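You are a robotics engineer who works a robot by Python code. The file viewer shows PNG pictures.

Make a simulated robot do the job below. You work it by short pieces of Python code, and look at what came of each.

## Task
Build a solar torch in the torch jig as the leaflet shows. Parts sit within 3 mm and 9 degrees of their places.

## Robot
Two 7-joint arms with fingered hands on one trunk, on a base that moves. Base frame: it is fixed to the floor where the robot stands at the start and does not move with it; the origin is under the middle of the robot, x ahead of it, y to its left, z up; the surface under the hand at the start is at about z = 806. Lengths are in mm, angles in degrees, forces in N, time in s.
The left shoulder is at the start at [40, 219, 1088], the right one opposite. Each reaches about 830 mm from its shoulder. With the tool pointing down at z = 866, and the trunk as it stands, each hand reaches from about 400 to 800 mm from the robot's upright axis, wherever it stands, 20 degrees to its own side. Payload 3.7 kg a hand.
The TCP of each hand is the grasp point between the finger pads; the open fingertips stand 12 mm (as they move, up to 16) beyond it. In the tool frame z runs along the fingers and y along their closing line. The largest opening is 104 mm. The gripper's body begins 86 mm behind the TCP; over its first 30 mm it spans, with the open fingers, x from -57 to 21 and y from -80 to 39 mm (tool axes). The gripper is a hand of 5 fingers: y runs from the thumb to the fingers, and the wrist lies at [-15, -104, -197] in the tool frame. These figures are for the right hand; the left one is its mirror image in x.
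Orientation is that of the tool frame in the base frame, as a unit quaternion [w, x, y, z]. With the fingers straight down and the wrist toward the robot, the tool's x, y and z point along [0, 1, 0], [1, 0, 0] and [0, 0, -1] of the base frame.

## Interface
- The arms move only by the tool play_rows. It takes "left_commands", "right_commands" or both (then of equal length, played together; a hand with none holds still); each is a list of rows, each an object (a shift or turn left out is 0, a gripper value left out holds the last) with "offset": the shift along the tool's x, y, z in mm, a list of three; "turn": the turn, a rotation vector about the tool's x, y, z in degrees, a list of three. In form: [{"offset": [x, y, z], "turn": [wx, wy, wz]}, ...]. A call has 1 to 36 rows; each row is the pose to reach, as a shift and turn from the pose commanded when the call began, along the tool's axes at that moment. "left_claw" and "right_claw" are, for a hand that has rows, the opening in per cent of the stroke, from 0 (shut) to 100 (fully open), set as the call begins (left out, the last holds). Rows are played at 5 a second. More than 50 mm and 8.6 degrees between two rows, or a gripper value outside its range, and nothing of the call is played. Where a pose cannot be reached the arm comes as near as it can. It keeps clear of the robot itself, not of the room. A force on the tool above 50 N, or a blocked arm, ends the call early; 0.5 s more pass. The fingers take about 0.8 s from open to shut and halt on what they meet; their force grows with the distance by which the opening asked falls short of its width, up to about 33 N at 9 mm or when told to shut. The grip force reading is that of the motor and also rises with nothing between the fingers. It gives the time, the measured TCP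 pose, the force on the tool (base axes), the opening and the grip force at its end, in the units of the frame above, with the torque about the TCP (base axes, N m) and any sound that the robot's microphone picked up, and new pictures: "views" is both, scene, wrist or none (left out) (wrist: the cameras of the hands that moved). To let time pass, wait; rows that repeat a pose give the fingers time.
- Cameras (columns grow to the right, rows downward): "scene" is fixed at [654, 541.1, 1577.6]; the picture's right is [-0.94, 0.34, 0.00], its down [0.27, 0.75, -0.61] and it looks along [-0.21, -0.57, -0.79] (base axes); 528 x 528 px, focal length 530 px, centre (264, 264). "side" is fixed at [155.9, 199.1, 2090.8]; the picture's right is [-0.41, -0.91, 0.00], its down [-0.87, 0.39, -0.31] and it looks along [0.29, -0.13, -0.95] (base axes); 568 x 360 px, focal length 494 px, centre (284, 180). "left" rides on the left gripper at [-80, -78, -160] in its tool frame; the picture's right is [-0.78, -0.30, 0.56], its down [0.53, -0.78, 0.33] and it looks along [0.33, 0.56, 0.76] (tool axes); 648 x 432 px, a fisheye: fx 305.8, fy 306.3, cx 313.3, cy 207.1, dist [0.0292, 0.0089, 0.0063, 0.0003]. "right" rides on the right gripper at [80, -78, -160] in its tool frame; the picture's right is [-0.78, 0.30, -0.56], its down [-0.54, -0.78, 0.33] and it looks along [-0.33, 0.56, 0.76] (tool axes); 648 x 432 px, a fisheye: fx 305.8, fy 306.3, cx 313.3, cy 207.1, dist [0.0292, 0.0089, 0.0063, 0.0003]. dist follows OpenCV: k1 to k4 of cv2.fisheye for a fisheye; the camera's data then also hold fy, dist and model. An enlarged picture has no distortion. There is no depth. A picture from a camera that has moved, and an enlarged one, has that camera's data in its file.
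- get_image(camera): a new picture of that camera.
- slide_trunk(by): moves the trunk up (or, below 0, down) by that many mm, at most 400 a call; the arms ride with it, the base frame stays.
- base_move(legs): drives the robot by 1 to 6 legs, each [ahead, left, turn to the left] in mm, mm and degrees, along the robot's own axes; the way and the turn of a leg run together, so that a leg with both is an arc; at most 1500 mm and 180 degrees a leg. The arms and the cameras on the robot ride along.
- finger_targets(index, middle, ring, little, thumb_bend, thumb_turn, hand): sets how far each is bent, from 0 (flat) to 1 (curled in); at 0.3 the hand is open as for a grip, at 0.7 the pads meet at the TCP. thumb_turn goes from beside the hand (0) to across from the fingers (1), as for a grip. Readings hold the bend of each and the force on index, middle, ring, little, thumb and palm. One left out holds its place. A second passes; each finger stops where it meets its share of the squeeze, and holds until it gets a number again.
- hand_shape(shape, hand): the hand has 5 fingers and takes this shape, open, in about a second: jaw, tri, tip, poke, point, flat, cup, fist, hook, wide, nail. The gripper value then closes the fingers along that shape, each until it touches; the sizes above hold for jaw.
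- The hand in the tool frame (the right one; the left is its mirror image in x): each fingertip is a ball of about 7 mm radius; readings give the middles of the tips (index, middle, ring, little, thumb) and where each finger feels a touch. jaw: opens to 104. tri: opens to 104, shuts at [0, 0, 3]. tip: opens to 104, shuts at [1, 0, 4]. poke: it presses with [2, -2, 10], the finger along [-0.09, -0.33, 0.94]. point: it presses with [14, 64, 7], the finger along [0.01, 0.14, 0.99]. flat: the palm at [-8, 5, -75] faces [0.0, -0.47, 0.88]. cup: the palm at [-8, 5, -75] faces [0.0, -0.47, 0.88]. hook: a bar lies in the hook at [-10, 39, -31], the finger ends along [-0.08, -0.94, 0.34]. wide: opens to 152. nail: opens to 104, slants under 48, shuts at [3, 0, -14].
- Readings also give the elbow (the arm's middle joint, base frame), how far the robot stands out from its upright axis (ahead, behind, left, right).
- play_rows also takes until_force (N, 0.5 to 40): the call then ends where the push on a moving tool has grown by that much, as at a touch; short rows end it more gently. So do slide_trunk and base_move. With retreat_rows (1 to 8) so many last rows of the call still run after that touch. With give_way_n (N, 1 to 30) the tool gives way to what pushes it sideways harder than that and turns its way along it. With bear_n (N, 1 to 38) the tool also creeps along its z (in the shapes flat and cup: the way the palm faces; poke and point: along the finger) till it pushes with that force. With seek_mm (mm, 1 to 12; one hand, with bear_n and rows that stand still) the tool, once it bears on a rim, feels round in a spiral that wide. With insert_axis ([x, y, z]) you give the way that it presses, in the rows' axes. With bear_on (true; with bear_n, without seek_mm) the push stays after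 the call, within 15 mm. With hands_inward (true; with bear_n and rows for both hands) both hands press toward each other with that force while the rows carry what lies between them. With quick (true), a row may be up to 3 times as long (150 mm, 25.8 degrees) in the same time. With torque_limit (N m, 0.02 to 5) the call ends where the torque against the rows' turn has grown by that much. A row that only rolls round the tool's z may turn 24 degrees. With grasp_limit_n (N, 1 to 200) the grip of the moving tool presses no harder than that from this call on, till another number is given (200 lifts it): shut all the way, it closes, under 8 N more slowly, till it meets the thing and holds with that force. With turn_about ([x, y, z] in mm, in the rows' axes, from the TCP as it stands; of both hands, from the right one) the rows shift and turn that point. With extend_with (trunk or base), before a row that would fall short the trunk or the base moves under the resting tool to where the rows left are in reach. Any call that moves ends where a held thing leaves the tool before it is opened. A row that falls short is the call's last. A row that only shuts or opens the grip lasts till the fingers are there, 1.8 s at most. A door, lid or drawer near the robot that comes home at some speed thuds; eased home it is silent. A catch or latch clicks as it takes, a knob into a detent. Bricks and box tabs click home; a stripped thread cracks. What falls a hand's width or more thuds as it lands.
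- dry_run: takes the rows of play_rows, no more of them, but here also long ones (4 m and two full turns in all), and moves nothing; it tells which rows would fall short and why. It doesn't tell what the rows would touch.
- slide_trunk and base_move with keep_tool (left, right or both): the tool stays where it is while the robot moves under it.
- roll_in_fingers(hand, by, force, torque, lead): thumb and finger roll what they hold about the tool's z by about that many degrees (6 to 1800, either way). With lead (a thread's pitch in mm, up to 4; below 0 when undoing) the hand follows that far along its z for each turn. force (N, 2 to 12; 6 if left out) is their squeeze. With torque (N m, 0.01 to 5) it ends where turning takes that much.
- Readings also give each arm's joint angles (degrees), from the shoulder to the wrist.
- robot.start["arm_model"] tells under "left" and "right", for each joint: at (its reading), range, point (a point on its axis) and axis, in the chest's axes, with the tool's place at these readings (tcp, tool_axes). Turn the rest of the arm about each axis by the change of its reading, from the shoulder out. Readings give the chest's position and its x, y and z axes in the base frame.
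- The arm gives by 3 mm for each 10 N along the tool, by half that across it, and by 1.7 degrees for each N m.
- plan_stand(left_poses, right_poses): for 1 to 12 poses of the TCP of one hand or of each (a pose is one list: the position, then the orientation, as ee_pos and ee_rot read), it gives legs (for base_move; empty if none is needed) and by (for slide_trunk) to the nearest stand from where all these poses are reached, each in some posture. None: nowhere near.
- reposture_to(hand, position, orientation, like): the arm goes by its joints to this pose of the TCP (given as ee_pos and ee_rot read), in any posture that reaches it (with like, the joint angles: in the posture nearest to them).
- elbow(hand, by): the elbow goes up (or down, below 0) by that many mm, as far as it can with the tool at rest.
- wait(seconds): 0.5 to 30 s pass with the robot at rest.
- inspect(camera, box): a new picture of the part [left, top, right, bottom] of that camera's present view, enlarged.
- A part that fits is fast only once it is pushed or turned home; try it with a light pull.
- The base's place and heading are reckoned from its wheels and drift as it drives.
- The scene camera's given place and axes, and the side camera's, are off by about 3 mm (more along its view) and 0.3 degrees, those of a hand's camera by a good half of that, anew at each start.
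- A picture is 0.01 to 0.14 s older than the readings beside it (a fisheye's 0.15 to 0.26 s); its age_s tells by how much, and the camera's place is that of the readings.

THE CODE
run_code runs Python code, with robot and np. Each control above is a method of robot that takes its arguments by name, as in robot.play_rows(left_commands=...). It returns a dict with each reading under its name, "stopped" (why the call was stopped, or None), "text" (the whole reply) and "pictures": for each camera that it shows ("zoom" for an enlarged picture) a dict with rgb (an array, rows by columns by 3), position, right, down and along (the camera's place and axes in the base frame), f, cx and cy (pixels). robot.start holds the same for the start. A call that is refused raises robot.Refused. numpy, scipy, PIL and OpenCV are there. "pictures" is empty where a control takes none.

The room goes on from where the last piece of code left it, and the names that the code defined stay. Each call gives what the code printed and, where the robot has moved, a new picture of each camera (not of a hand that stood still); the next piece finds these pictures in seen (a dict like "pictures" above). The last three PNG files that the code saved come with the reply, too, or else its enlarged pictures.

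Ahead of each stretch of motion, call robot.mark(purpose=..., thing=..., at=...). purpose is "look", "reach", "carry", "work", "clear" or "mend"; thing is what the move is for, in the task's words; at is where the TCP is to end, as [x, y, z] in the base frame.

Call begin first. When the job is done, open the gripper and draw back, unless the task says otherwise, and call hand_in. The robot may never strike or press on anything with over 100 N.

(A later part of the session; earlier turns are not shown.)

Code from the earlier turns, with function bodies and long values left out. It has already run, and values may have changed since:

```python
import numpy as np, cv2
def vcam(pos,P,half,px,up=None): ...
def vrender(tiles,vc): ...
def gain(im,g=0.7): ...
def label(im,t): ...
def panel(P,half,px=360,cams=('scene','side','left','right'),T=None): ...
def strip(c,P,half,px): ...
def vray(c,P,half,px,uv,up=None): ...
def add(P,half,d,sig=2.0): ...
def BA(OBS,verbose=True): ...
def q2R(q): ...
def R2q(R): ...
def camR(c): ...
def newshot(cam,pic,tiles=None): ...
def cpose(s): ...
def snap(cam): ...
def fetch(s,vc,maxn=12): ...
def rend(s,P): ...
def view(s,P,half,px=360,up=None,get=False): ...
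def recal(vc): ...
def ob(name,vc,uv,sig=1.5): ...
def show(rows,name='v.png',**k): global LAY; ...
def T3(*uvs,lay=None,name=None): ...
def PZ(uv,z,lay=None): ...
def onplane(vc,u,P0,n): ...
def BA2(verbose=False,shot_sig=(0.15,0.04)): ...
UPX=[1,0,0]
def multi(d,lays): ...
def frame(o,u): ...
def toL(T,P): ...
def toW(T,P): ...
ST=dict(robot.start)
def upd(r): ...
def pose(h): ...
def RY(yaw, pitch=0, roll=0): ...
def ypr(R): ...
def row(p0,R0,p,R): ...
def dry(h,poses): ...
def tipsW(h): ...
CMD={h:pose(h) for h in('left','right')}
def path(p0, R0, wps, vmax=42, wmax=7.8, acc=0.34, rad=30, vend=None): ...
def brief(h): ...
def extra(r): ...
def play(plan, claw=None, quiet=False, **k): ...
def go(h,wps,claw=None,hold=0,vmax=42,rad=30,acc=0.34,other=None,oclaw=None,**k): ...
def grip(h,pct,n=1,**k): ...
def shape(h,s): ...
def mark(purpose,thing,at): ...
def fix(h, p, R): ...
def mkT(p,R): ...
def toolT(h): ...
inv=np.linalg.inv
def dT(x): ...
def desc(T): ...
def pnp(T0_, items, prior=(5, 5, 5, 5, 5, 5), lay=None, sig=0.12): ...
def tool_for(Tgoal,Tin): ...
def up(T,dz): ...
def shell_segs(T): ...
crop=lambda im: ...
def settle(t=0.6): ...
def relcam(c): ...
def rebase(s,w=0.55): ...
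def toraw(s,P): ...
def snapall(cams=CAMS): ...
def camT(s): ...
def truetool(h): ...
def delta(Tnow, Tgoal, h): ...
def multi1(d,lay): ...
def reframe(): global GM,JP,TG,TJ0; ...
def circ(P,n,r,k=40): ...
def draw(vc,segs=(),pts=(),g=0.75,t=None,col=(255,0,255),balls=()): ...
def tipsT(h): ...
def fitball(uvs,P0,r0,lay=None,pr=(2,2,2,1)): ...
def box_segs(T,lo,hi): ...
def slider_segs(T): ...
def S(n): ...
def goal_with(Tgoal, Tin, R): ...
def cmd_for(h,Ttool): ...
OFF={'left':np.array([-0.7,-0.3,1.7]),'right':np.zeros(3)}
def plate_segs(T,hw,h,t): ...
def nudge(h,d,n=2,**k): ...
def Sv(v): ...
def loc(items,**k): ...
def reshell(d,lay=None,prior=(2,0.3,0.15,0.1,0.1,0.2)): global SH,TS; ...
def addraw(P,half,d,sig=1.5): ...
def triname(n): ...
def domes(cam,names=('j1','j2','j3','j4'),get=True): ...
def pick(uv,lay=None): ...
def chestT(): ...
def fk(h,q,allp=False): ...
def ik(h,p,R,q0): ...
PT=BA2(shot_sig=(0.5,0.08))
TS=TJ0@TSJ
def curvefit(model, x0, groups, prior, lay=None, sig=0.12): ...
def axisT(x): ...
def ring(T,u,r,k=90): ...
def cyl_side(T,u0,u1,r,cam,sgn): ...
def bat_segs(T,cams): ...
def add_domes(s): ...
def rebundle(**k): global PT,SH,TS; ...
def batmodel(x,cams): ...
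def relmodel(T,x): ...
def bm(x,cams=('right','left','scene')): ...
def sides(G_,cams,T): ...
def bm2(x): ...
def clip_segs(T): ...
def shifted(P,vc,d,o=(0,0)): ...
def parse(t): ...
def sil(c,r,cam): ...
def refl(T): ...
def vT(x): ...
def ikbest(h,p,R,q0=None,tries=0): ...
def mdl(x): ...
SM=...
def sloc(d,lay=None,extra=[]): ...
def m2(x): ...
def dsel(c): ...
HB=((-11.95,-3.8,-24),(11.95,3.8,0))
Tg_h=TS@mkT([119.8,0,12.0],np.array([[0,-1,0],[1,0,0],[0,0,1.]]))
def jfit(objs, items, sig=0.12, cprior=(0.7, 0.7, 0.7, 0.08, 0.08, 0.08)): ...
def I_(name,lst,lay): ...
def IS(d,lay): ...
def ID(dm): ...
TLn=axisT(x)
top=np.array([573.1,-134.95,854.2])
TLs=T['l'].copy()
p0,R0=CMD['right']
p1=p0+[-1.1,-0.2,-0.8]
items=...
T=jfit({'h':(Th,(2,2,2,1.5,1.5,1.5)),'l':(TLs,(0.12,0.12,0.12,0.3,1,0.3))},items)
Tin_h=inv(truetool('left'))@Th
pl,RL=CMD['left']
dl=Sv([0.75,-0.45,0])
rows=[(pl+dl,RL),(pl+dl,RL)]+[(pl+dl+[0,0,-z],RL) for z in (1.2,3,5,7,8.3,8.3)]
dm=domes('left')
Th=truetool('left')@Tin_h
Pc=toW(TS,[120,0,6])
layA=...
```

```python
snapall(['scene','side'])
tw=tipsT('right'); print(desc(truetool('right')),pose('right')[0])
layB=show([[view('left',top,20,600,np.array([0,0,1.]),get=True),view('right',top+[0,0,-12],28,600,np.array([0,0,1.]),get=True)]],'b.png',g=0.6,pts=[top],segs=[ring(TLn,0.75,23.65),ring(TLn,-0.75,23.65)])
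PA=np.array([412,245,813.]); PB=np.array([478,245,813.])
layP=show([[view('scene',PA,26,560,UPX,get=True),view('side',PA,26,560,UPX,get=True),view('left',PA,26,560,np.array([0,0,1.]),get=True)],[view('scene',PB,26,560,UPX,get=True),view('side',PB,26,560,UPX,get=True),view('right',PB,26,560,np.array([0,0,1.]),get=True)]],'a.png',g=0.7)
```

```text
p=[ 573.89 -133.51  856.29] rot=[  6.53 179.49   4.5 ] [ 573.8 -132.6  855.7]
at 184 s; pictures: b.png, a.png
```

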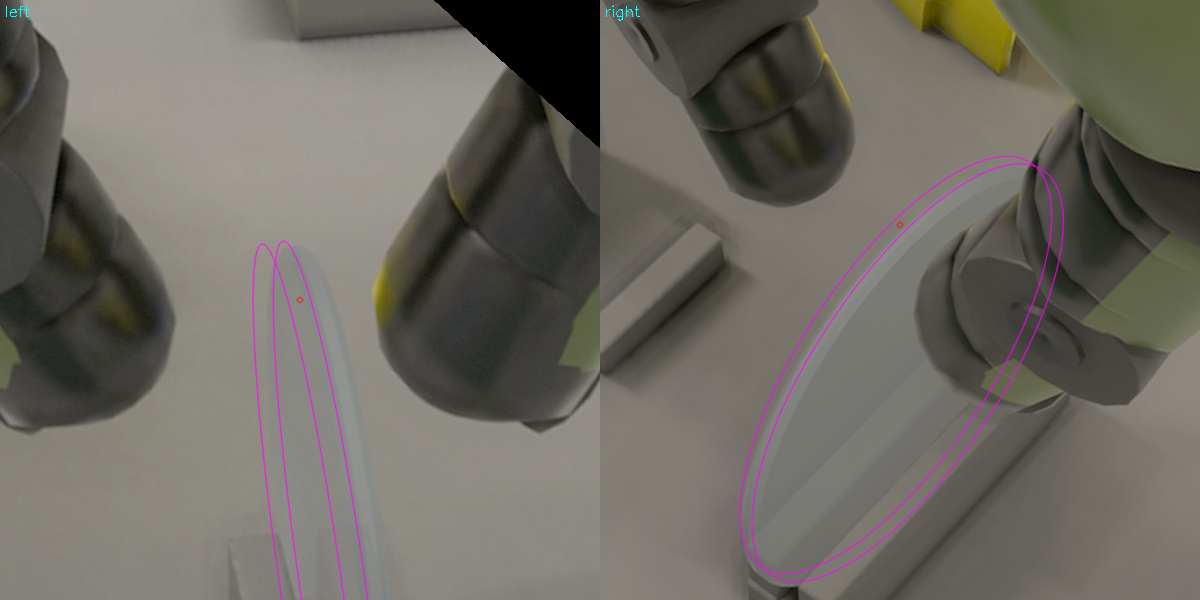

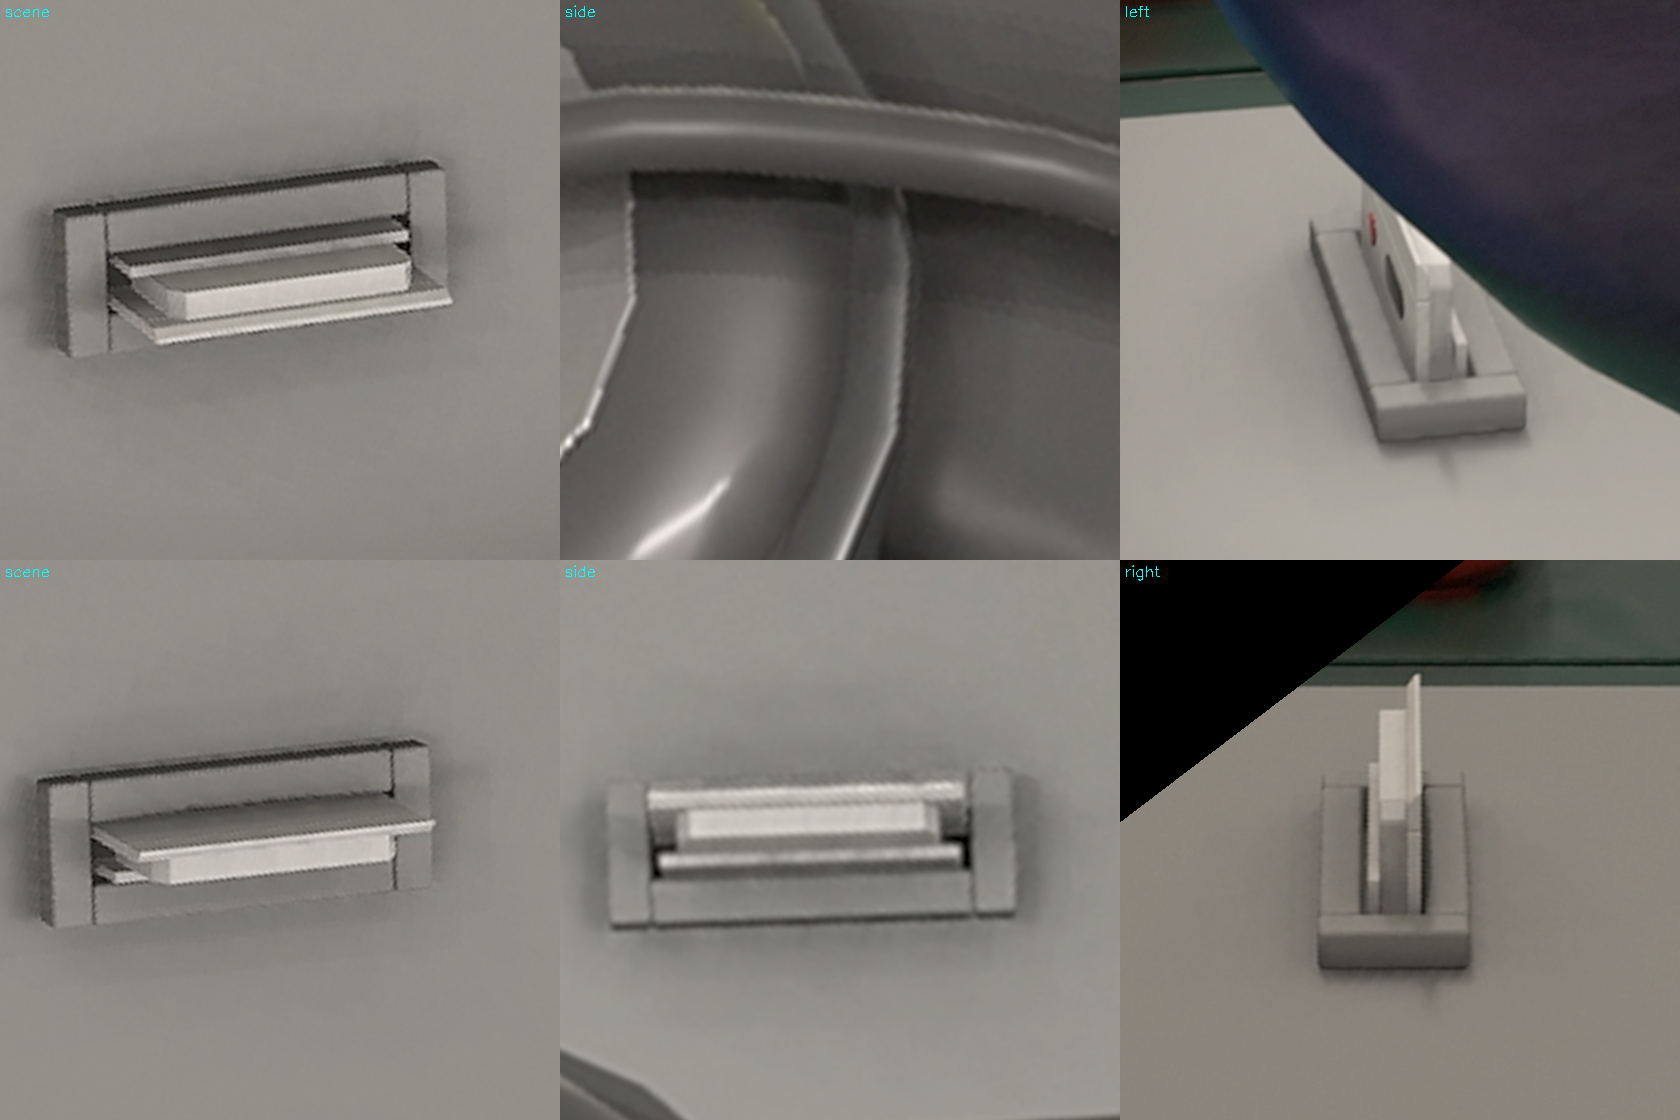

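```python
vs=[view('scene',PB,20,800,UPX),view('side',PB,20,800,UPX)]
layQ=show([vs],'a.png',g=0.7)
layR=show([[view('scene',PA,20,800,UPX),view('right',PB,14,400,np.array([0,0,1.]),get=True),view('left',PA,14,400,np.array([0,0,1.]),get=True)]],'b.png',g=0.7)
```

```text
at 184 s; pictures: a.png, b.png
```

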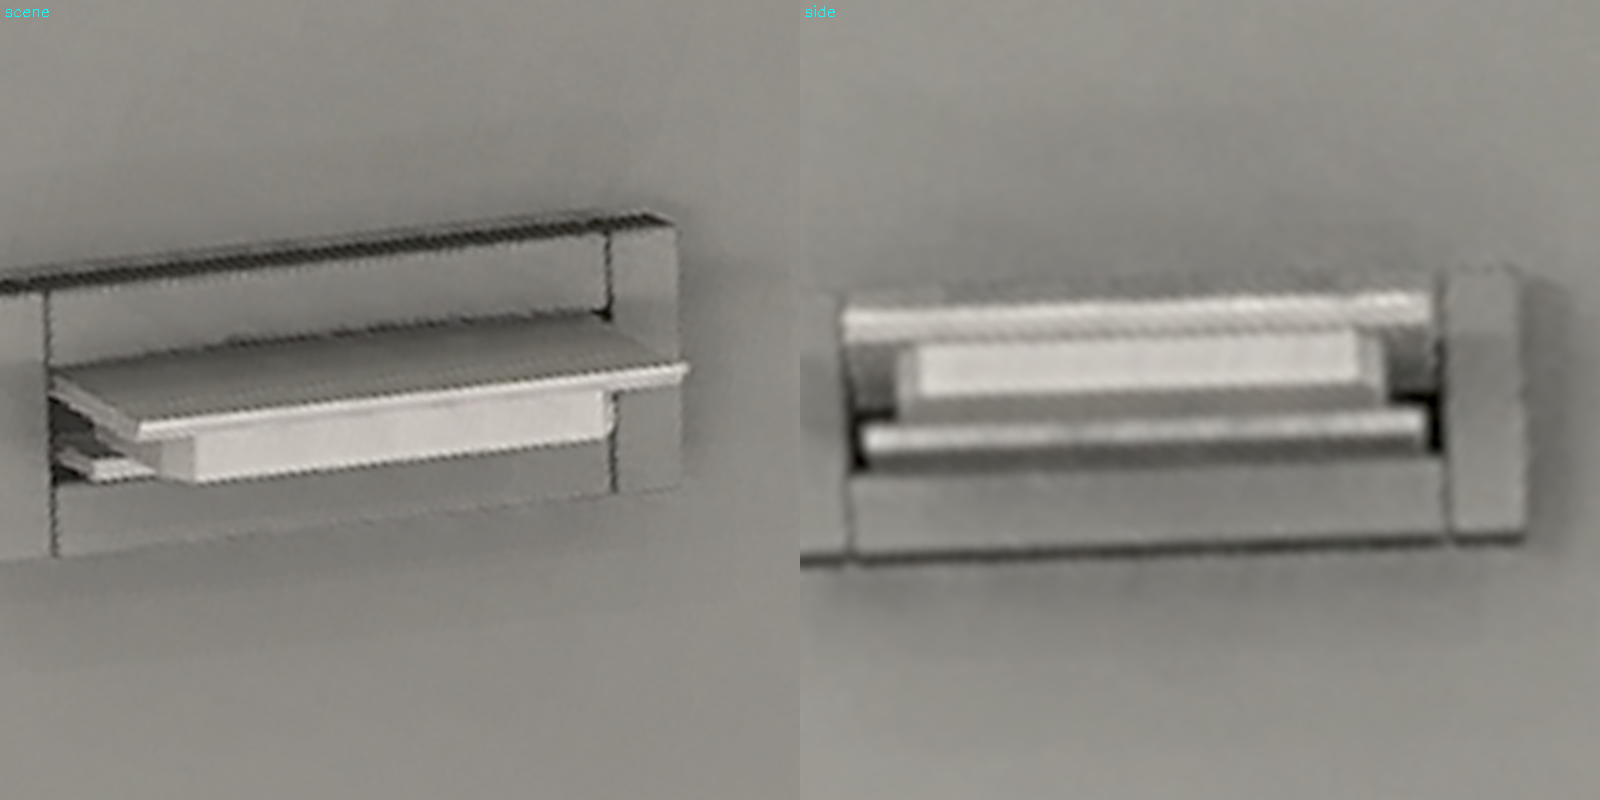

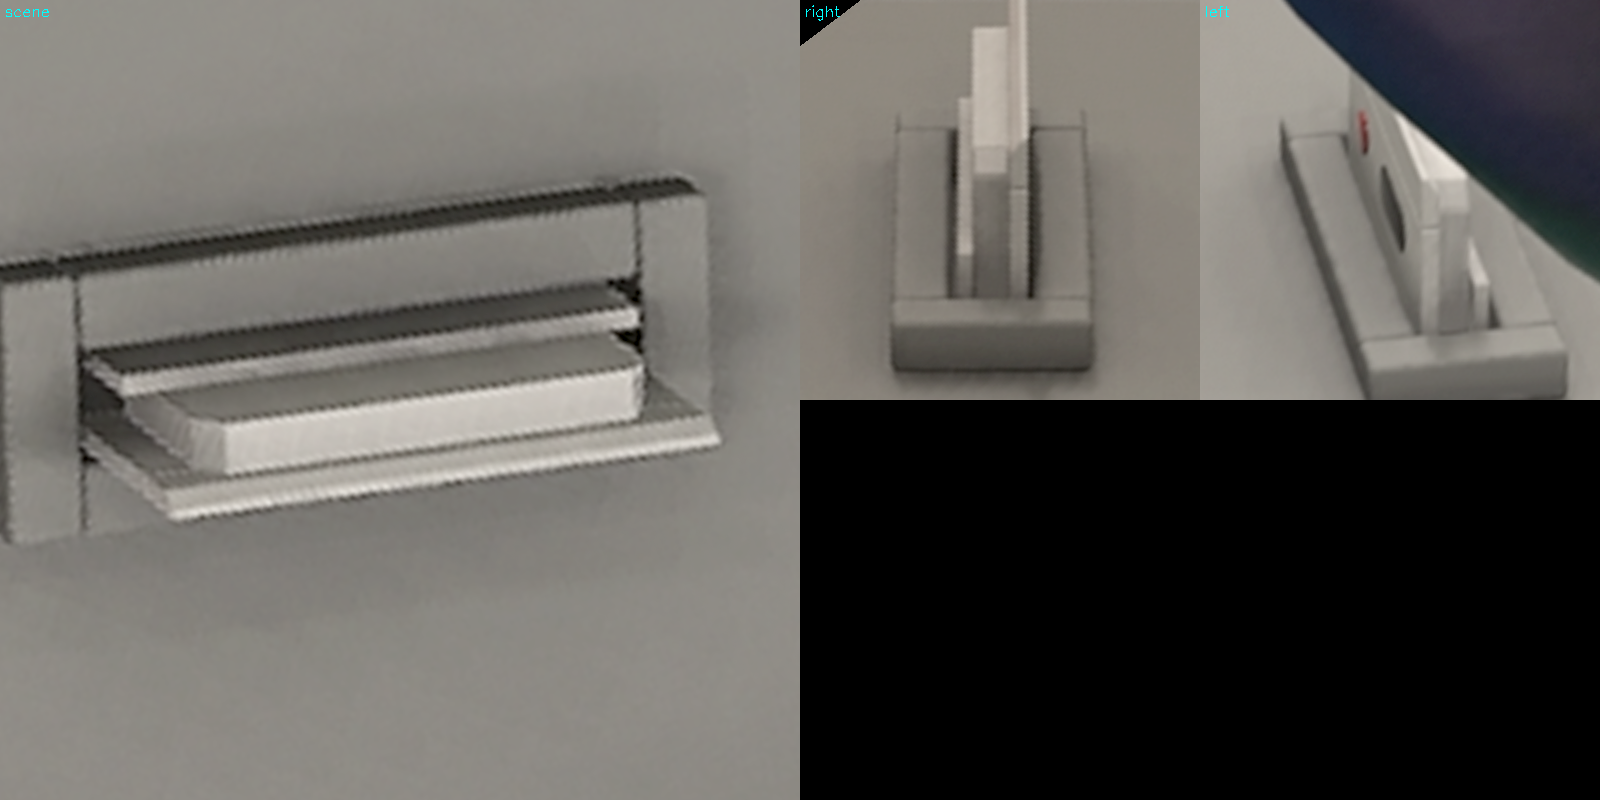

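```python
for n,u in dict(core_py_in=[(196,482),(921,396)],core_my_in=[(604,436),(1357,374)],ridge_py=[(141,428),(845,315)],ridge_my=[(689,368),(1428,296)],hold_my_in=[(682,487),(1524,530)],infl_py=[(95,476),(867,449)]).items():
    P_,r_=T3(*u,lay=layQ); print(n,P_,r_); PT['B'+n]=P_
zc=(PT['Bcore_py_in'][2]+PT['Bcore_my_in'][2])/2; zr=(PT['Bridge_py'][2]+PT['Bridge_my'][2])/2
for n,u,z in [('core_py_in',(227,422),zc),('core_my_in',(629,368),zc),('core_py_out',(227,472),zc),('core_my_out',(629,417),zc),('ridge_py',(175,518),zr),('ridge_my',(720,440),zr)]:
    PT['A'+n]=PZ(u,z,layR); print(n,PT['A'+n])
```

```text
core_py_in [476.44 258.64 820.49] [0.02 0.02]
core_my_in [477.21 237.02 820.81] [0.13 0.13]
ridge_py [479.98 262.35 822.9 ] [0.07 0.07]
ridge_my [480.73 233.36 822.82] [0.04 0.04]
hold_my_in [471.76 228.85 810.65] [0.03 0.03]
infl_py [475.5  261.56 813.71] [0.09 0.09]
core_py_in [414.27 257.07 820.65]
core_my_in [414.79 235.74 820.65]
core_py_out [411.69 257.08 820.65]
core_my_out [412.25 235.73 820.65]
ridge_py [410.33 260.64 822.86]
ridge_my [411.24 231.73 822.86]
at 184 s; pictures: none, as the robot has not moved
```

```python
pl,RL=CMD['left']; p0,R0=CMD['right']
mark('clear','heat sink',pl+[0,0,30])
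r=play({'left':[(pl,RL)]*1},{'left':28},quiet=True)
PAc=np.array([412.65,246.35,819.0]); RA=RY(5.5,-4.5); PINP=np.array([-0.8,-0.8,3.6])
OFF['left']=np.array([-0.3,0.5,0.0])
pa=PAc-RA@PINP-OFF['left']
mark('reach','port plate',pa)
plL=path(pl,RL,[(pl+[0,0,30],RL,14),(pl+[-4,50,42],RL),(pa+[0,-15,62],RA),(pa+[0,0,36],RA,30),(pa+[0,0,17],RA,14)],rad=[10,25,25,8]); plL+=[plL[-1]]*2
r=play({'left':plL[:5],'right':[(p0+[0,-1.6,0],R0)]},quiet=True)
r=play({'left':plL[5:]},{'left':14})
snapall()
tw=tipsT('left'); print(desc(truetool('left')),pose('right')[0],desc(truetool('right')))
layA=show([[view('left',PAc+[0,0,2],24,800,np.array([0,0,1.]),get=True),view('right',top+[0,0,-12],28,600,np.array([0,0,1.]),get=True)]],'a.png',g=0.6,pts=[PT['A'+n] for n in('core_py_in','core_my_in','core_py_out','core_my_out','ridge_py','ridge_my')]+[top],segs=[ring(TLn,0.75,23.65),ring(TLn,-0.75,23.65)])
Pc=toW(TS,[105,0,2])
layS=show([[view('scene',Pc,36,850,UPX,get=True),view('side',Pc,36,850,UPX,get=True)]],'b.png',g=0.6,pts=[toW(TS,SM[n]) for n in SM])
```

```text
t 184.9 stopped: None | left_mean force: [0.13, -0.31, 0.07] | right_mean force: [-0.01, -0.03, -0.03] | left joints allow a turn about the tool's z of: [240.0, -90.0]
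  t 187.0 stopped: None | left joints allow a turn about the tool's z of: [250.0, -110.0] | right joints allow a turn about the tool's z of: [210.0, -40.0]
left p=[413.2 246.9 837.5] ypr=[ 5.36 -4.69 -0.22] F=[-0.2 -0.2 -0.1] gap=12.6 grip=0.0 ff=[0.0, 0.0, 0.0, 0.0, 0.0, 0.0] err [-0.19  0.2  -2.15]
  t 189.4 stopped: None | left_mean force: [0.06, 0.16, 0.01] | right_mean force: [-0.1, 0.02, 0.13] | left joints allow a turn about the tool's z of: [240.0, -90.0]
p=[413.21 246.67 837.67] rot=[118.78 130.66   5.08] [ 574.4 -134.2  856.8] p=[ 574.01 -133.53  857.16] rot=[  6.46 179.48   4.51]
at 189 s; pictures: scene, left, side, a.png, b.png
```

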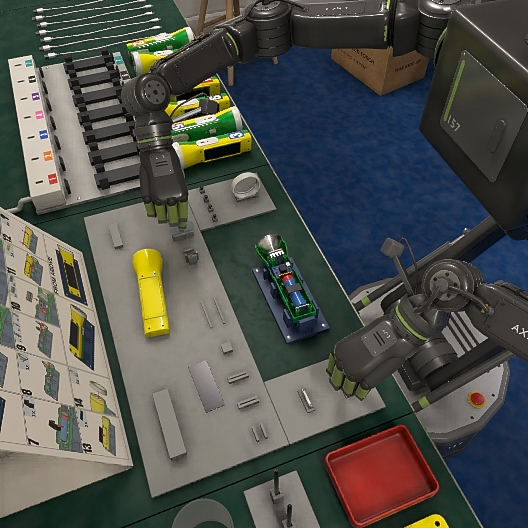

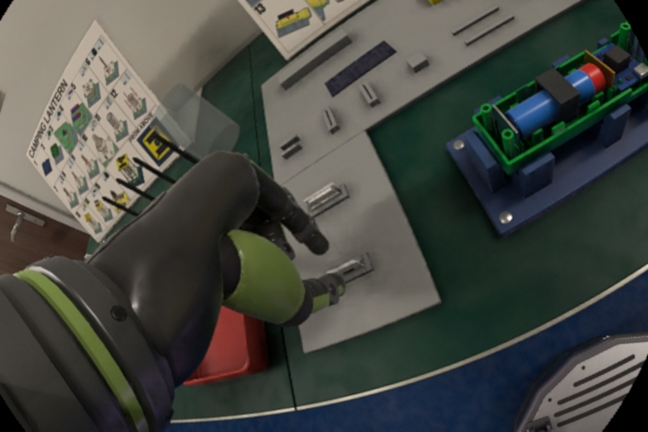

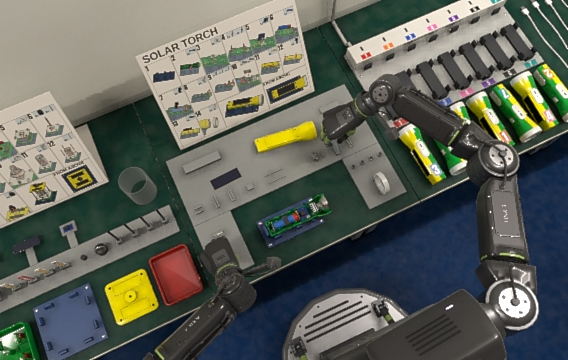

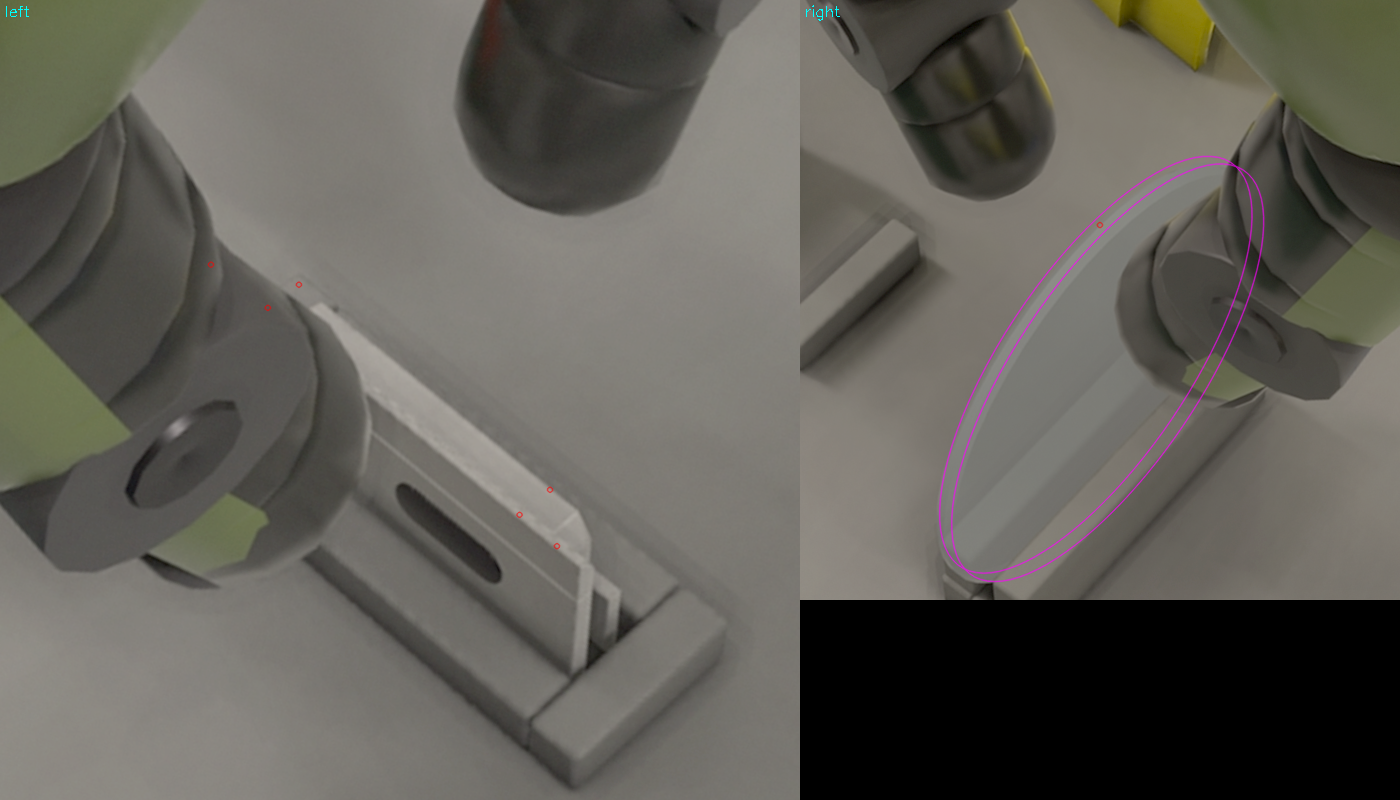

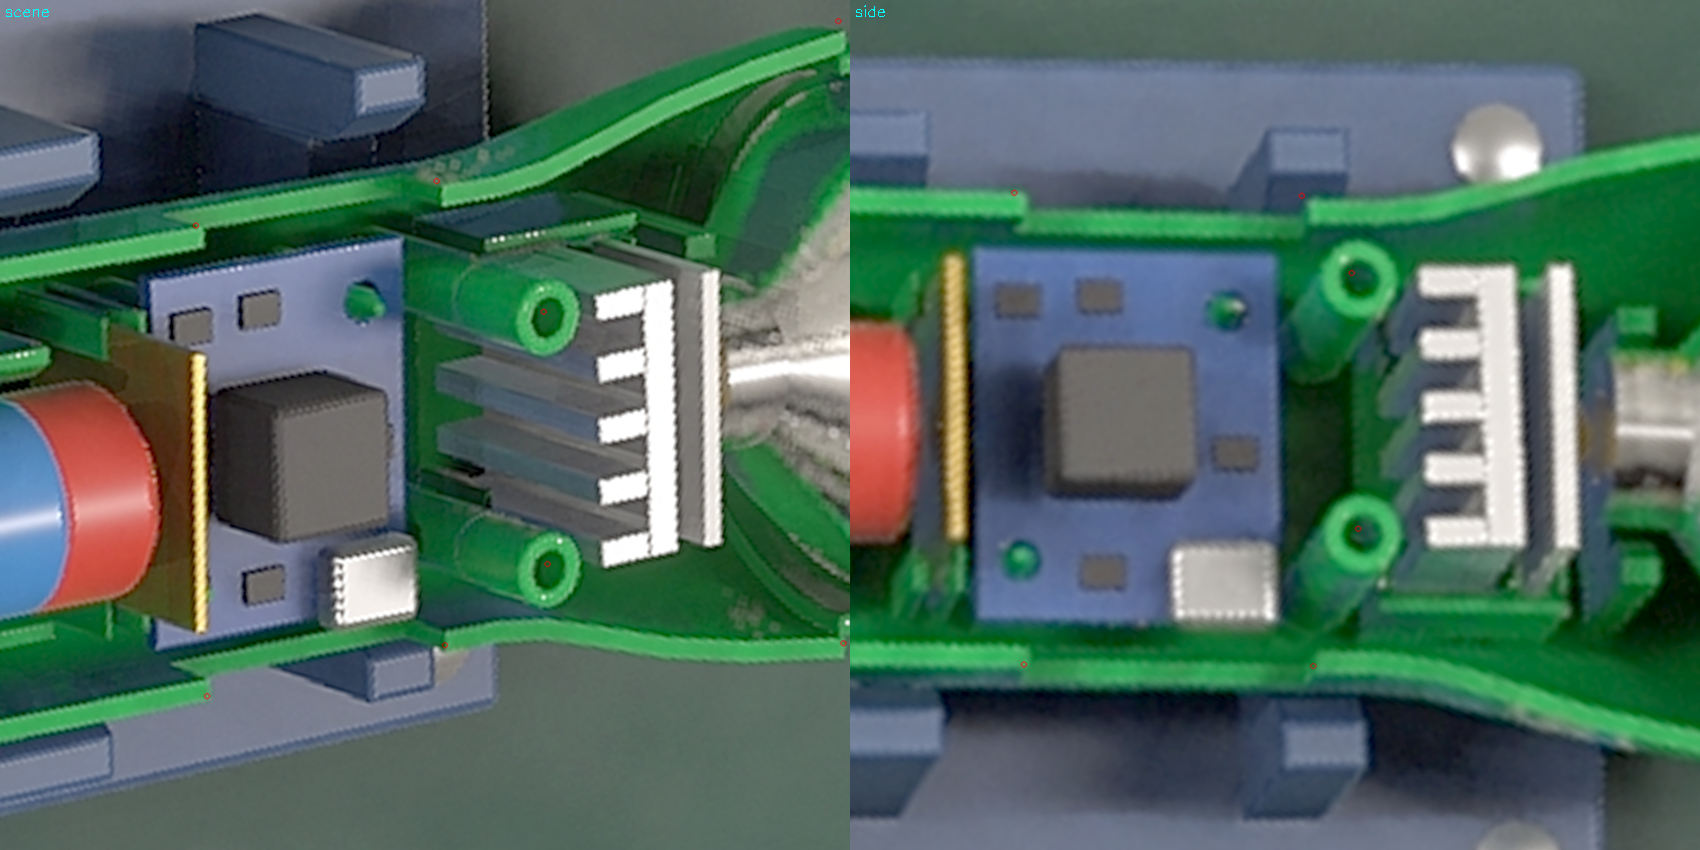

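```python
reshell(dict(ff=[(548,316),(1358,277)],fn=[(550,569),(1361,533)],nfr=[(203,229),(1026,196)],nff=[(441,184),(1308,201)],nnr=[(209,697),(1027,668)],nnf=[(446,649),(1316,671)]),lay=layS)
dm=domes('left')
for n,u in dict(cube_rf=[(279,404),(1060,346)],cube_fn=[(388,527),(1196,480)],usb_rf=[(337,553),(1173,541)],usb_fn=[(417,616),(1278,621)],pcb_ff=[(402,240),(1277,254)],pin=[(383,302),(1240,306)],brass_f=[(199,355),(953,256)]).items():
    P_,r_=T3(*u,lay=layS); print(n,toL(TS,P_),r_)
layA=show([[view('left',PAc+[0,-4,0],17,700,np.array([0,0,1.]),get=True),view('left',PB+[0,0,4],20,600,np.array([0,0,1.]),get=True),view('left',toW(TS,[0,0,12]),20,400,np.array([0,0,1.]),get=True)]],'a.png',g=0.6,pts=[PT['B'+n] for n in('core_py_in','core_my_in','ridge_py','ridge_my','hold_my_in','infl_py')]+[toW(TS,SM[n]) for n in SM])
```

```text
pnp d [ 0.39  0.49 -0.03  0.05  0.02 -0.46] sd [0.06 0.18 0.12 0.1  0.07 0.1 ] res [0.04 0.12 0.17 0.17 0.2  0.49 0.14 0.11 0.27 0.02 0.17 0.14]
shell in jig p=[ 1.17 -0.1  16.88] rot=[ 0.25 -0.   -0.49]
left domes [('j1', [1.5, -0.04]), ('j3', [1.41, -0.12])]
cube_rf [85.81  5.99  7.17] [0.29 0.29]
cube_fn [96.76 -5.89  7.82] [0.23 0.23]
usb_rf [95.88 -9.61  1.25] [0.03 0.03]
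usb_fn [104.61 -16.51   0.87] [0.24 0.24]
pcb_ff [105.4   15.85  -1.75] [0.29 0.29]
pin [102.07  11.08  -0.21] [0.06 0.06]
brass_f [76.12 12.62 10.18] [0.12 0.12]
at 189 s; pictures: a.png
```

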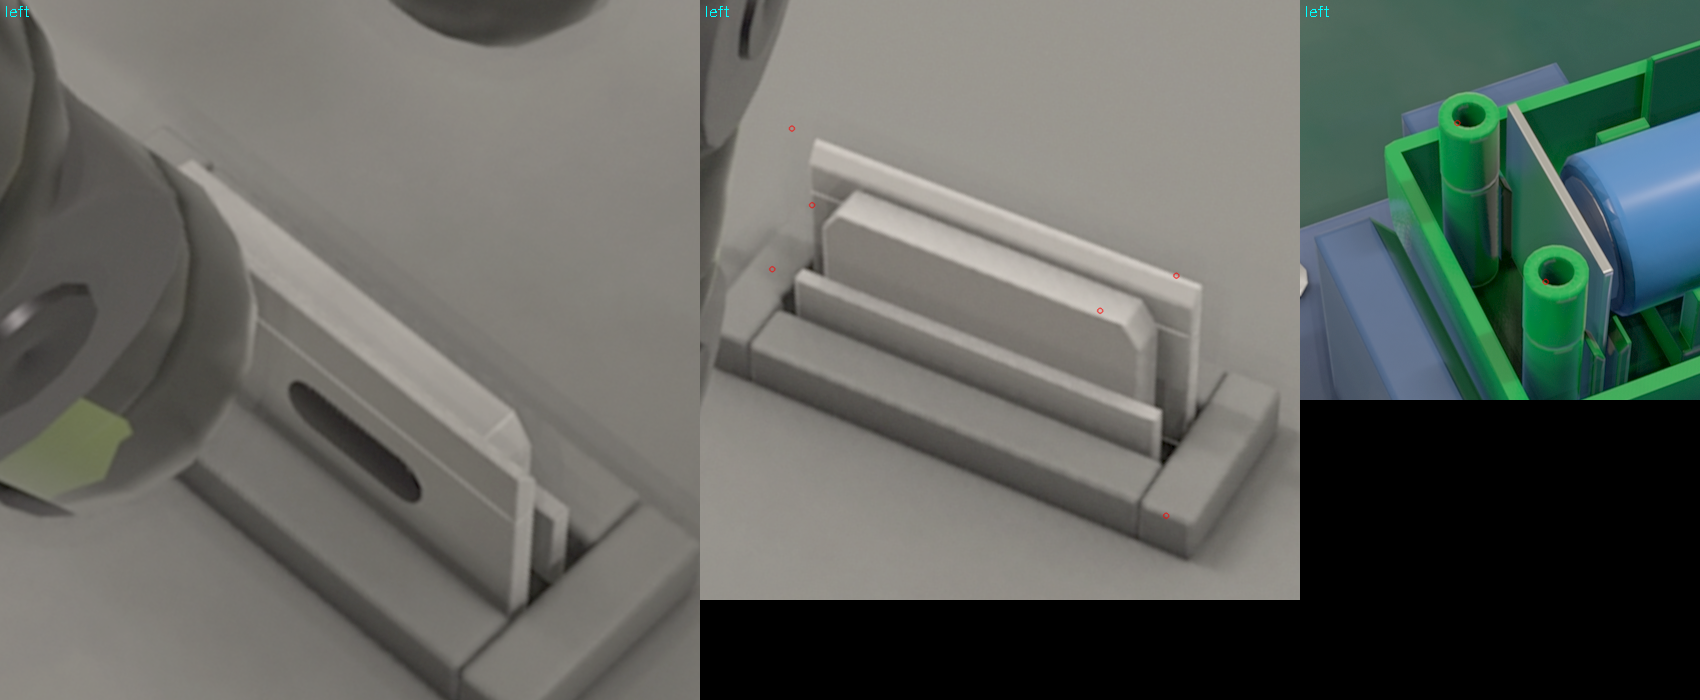

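```python
items=ID(dm)+[(None,PT['B'+n],pick(u,layA)) for n,u in dict(ridge_py=(816,140),ridge_my=(1201,283),core_py_in=(837,213),core_my_in=(1125,322),hold_my_in=(1190,524),infl_py=(796,278)).items()]
items+=[(None,PT['A'+n],pick(u,layA)) for n,u in dict(ridge_my=(520,476),core_my_in=(513,409),core_py_in=(194,160)).items()]
jfit({},items,cprior=(1.2,1.2,1.2,0.08,0.08,0.08)); print(truetool('left')[:3,3],OFF)
for n,u in dict(rf=(1469,114),rn=(1556,269)).items():
    vc,uu=pick(u,layA); print(n,toL(TS,onplane(recal(vc),uu,toW(TS,[0,0,12.05]),TS[:3,2])))
Pc=toW(TS,[0,0,10]); Pd=toW(TS,[157,0,0])
layT=show([[view('scene',Pc,20,400,UPX,get=True),view('side',Pc,20,400,UPX,get=True),view('scene',Pd,32,500,UPX,get=True),view('side',Pd,32,500,UPX,get=True)]],'a.png',g=0.6,pts=[toW(TS,SM[n]) for n in SM])
```

```text
shot left [-1.59  0.68 -0.1  -0.05  0.02  0.04]
 res [0.05 0.11 0.13 0.16 0.13 0.09 0.1  0.04 0.03 0.19 0.09]
[412.72 248.24 838.31] {'left': array([-0.67,  1.55, -1.34]), 'right': array([ 0.3 ,  0.04, -0.28])}
rf [ 0.2  11.68 12.05]
rn [  0.17 -10.07  12.05]
at 189 s; pictures: a.png
```

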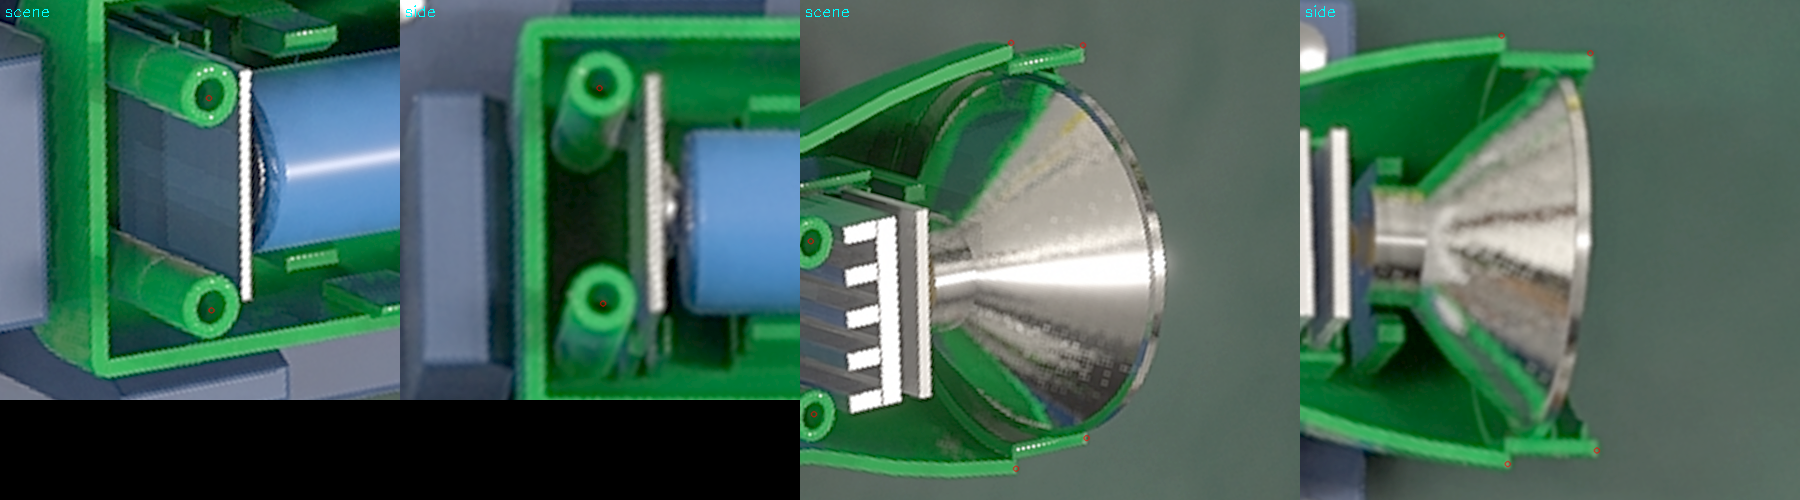

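```python
def IM(d,lay): return [('s',SM[n],pick(u,lay)) for n,us in d.items() for u in (us if isinstance(us,list) else [us])]
items=IM(dict(ff=[(548,316),(1358,277)],fn=[(550,569),(1361,533)],nfr=[(203,229),(1026,196)],nff=[(441,184),(1308,201)],nnr=[(209,697),(1027,668)],nnf=[(446,649),(1316,671)]),layS)
items+=IM(dict(rf=[(208,94),(601,84)],rn=[(210,307),(604,296)],hf=[(1011,44),(1505,38)],tf=[(1082,47),(1592,56)],hn=[(1016,473),(1511,466)],tn=[(1086,440),(1599,453)]),layT)
TSold=TS.copy(); TS=jfit({'s':(TS,(1,1,0.15,0.1,0.1,1))},items)['s']; print(desc(TS))
pl,RL=CMD['left']; p0,R0=CMD['right']
tt=truetool('left'); d=PAc-toW(tt,PINP); print(d)
mark('reach','port plate',pl+d)
r=go('left',[(pl+np.r_[d[:2],-5],RL,5),(pl+d,RL,5)],rad=2,hold=1,until_force=3,other=[(p0+[0,-0.6,-0.8],R0,1)])
snapall(['left','right'])
print(truetool('left')[:3,3],truetool('right')[:3,3])
tw=tipsT('left'); tr=tipsT('right')
layA=show([[view('left',PAc+[0,0,0],22,700,np.array([0,0,1.]),get=True),view('right',top+[0,0,-12],28,700,np.array([0,0,1.]),get=True)]],'a.png',g=0.6,pts=[PT['A'+n] for n in('core_py_in','core_my_in','ridge_my')]+[top],segs=[ring(TLn,0.75,23.65),ring(TLn,-0.75,23.65)],balls=[(tw[0],7),(tw[4],8.1),(tr[0],7),(tr[4],8.1)])
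```

```text
s d [ 0.1   0.38 -0.1  -0.14  0.   -0.24] sd [0.04 0.06 0.1  0.1  0.05 0.03]
 res [0.05 0.18 0.06 0.17 0.3  0.3  0.13 0.19 0.04 0.12 0.06 0.06 0.16 0.04 0.18 0.37 0.1  0.26 0.19 0.03 0.31 0.43 0.07 0.27]
p=[431.75 117.25 842.67] rot=[  0.09  -0.09 -89.31]
[  0.36  -1.03 -15.66]
left p=[412.3 246.1 822.2] ypr=[ 5.52 -4.53 -0.22] F=[-0.3  0.2 -0.4] gap=12.6 grip=0.0 ff=[0.1, 0.0, 0.0, 0.0, 0.0, 0.1] err [-1.45  0.44 -1.79]
right p=[ 574.5 -135.4  853.7] ypr=[85.88 -2.88 -0.24] F=[ 0.2  0.7 -0.2] gap=13.3 grip=0.0 ff=[0.0, 0.0, 0.1, 0.1, 0.0, 0.0] err [ 0.6 -1.  -1. ]
  t 191.2 stopped: None | left joints allow a turn about the tool's z of: [240.0, -90.0] | right joints allow a turn about the tool's z of: [210.0, -40.0]
[412.43 246.07 822.58] [ 573.99 -135.35  853.78]
at 191 s; pictures: scene, left, side, a.png
```

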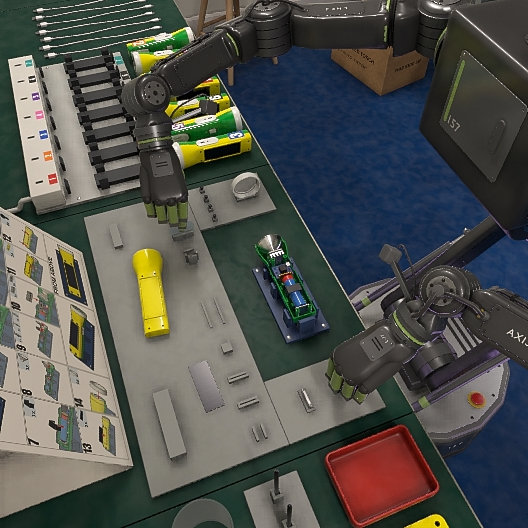

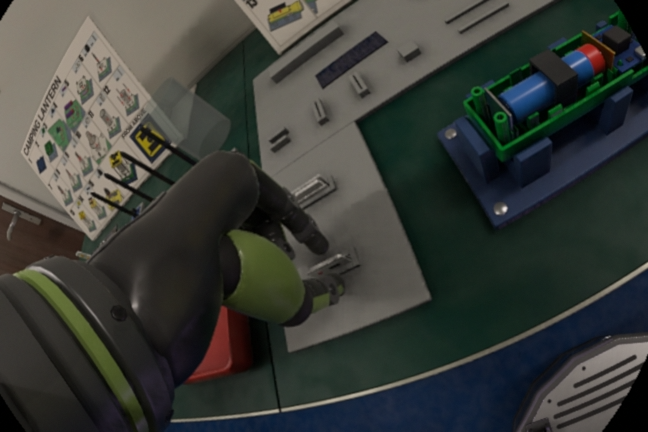

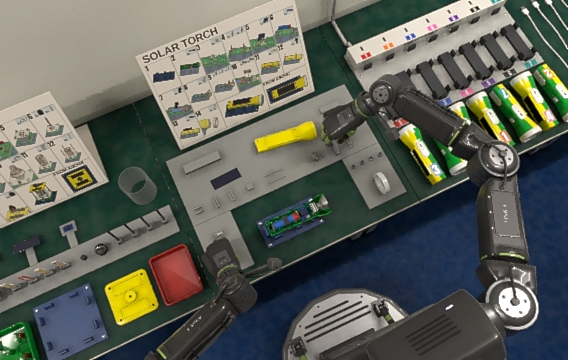

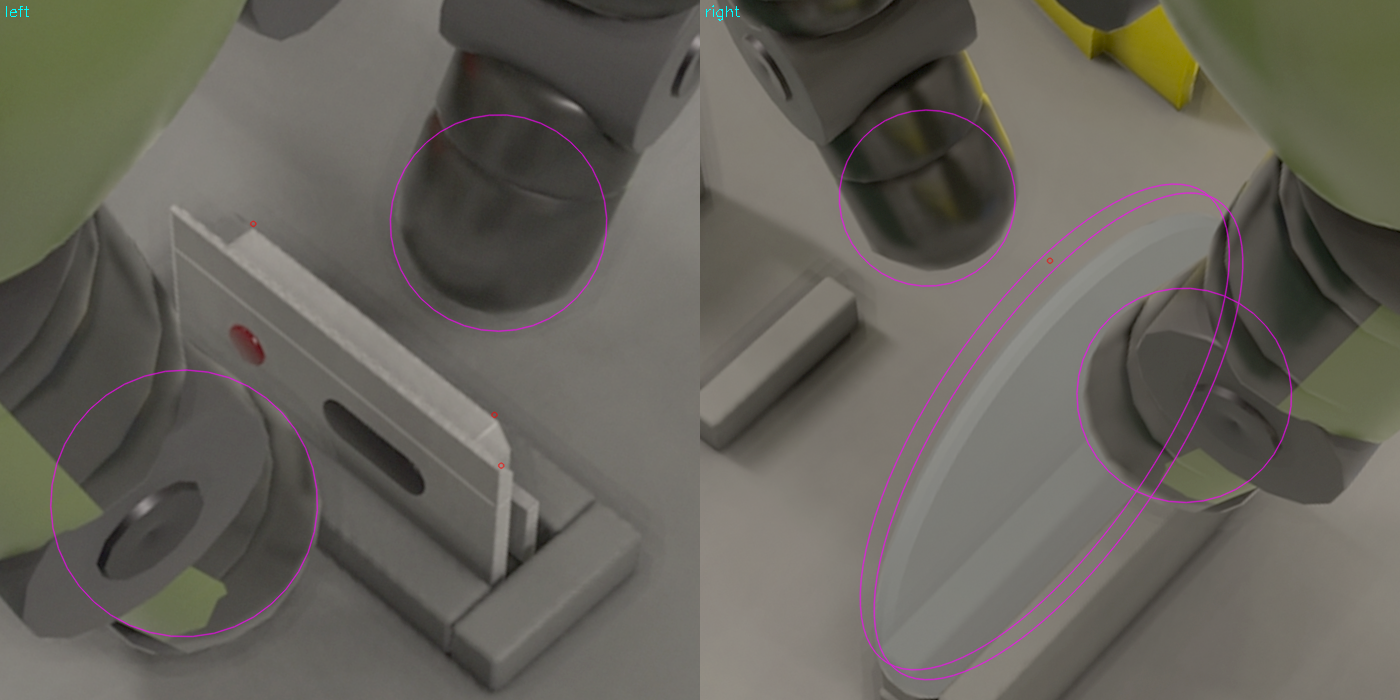

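```python
mark('reach','lens',CMD['right'][0])
r=play({'right':[CMD['right']]*4,'left':[CMD['left']]*4},{'right':0,'left':0},grasp_limit_n=6)
print(ST['right_fingertips'],ST['left_fingertips'])
snapall(['left','right'])
layA=show([[view('left',PAc+[0,0,0],22,700,np.array([0,0,1.]),get=True),view('right',top+[0,0,-12],28,700,np.array([0,0,1.]),get=True)]],'a.png',g=0.6,pts=[PT['A'+n] for n in('core_py_in','core_my_in','ridge_my')]+[top],segs=[ring(TLn,0.75,23.65),ring(TLn,-0.75,23.65)])
print(truetool('left')[:3,3],truetool('right')[:3,3])
```

```text
right p=[ 574.6 -135.3  853.9] ypr=[85.88 -2.88 -0.24] F=[-0.2 -0.6 -0.6] gap=0.0 grip=6.0 ff=[7.2, 0.1, 0.1, 0.0, 7.1, 0.0] err [ 0.7 -0.9 -0.8]
left p=[412.3 246.2 822.3] ypr=[ 5.52 -4.53 -0.22] F=[ 0.  -0.1  0.4] gap=1.2 grip=6.4 ff=[5.8, 0.1, 0.0, 0.0, 5.9, 0.0] err [-1.45  0.54 -1.69]
  t 193.3 stopped: None | left_mean force: [0.18, -0.2, 0.09] | left_touch: [[-1.3, 2.1, 3.8], -, -, -, [-0.7, -2.1, 2.6]] | right_mean force: [0.03, 0.11, 0.14] | right_touch: [[2.0, -3.0, 2.3], -, -, -, [1.8, -3.2, 2.8]] | left joints allow a turn about the tool's z of: [240.0, -90.0] | right joints allow a turn about the tool's z of: [210.0, -40.0]
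[[2.3, 1.8, 3.2], [-8.1, -3.0, -57.1], [-24.8, -6.5, -63.8], [-35.6, -6.8, -69.1], [0.2, -10.1, 2.8]] [[-1.2, 6.2, 3.9], [8.1, -2.5, -57.1], [24.3, -7.2, -63.6], [35.7, -6.8, -69.6], [-0.4, -7.8, 2.9]]
[412.43 246.12 822.64] [ 574.08 -135.3   853.96]
at 193 s; pictures: scene, right, left, side, a.png
```

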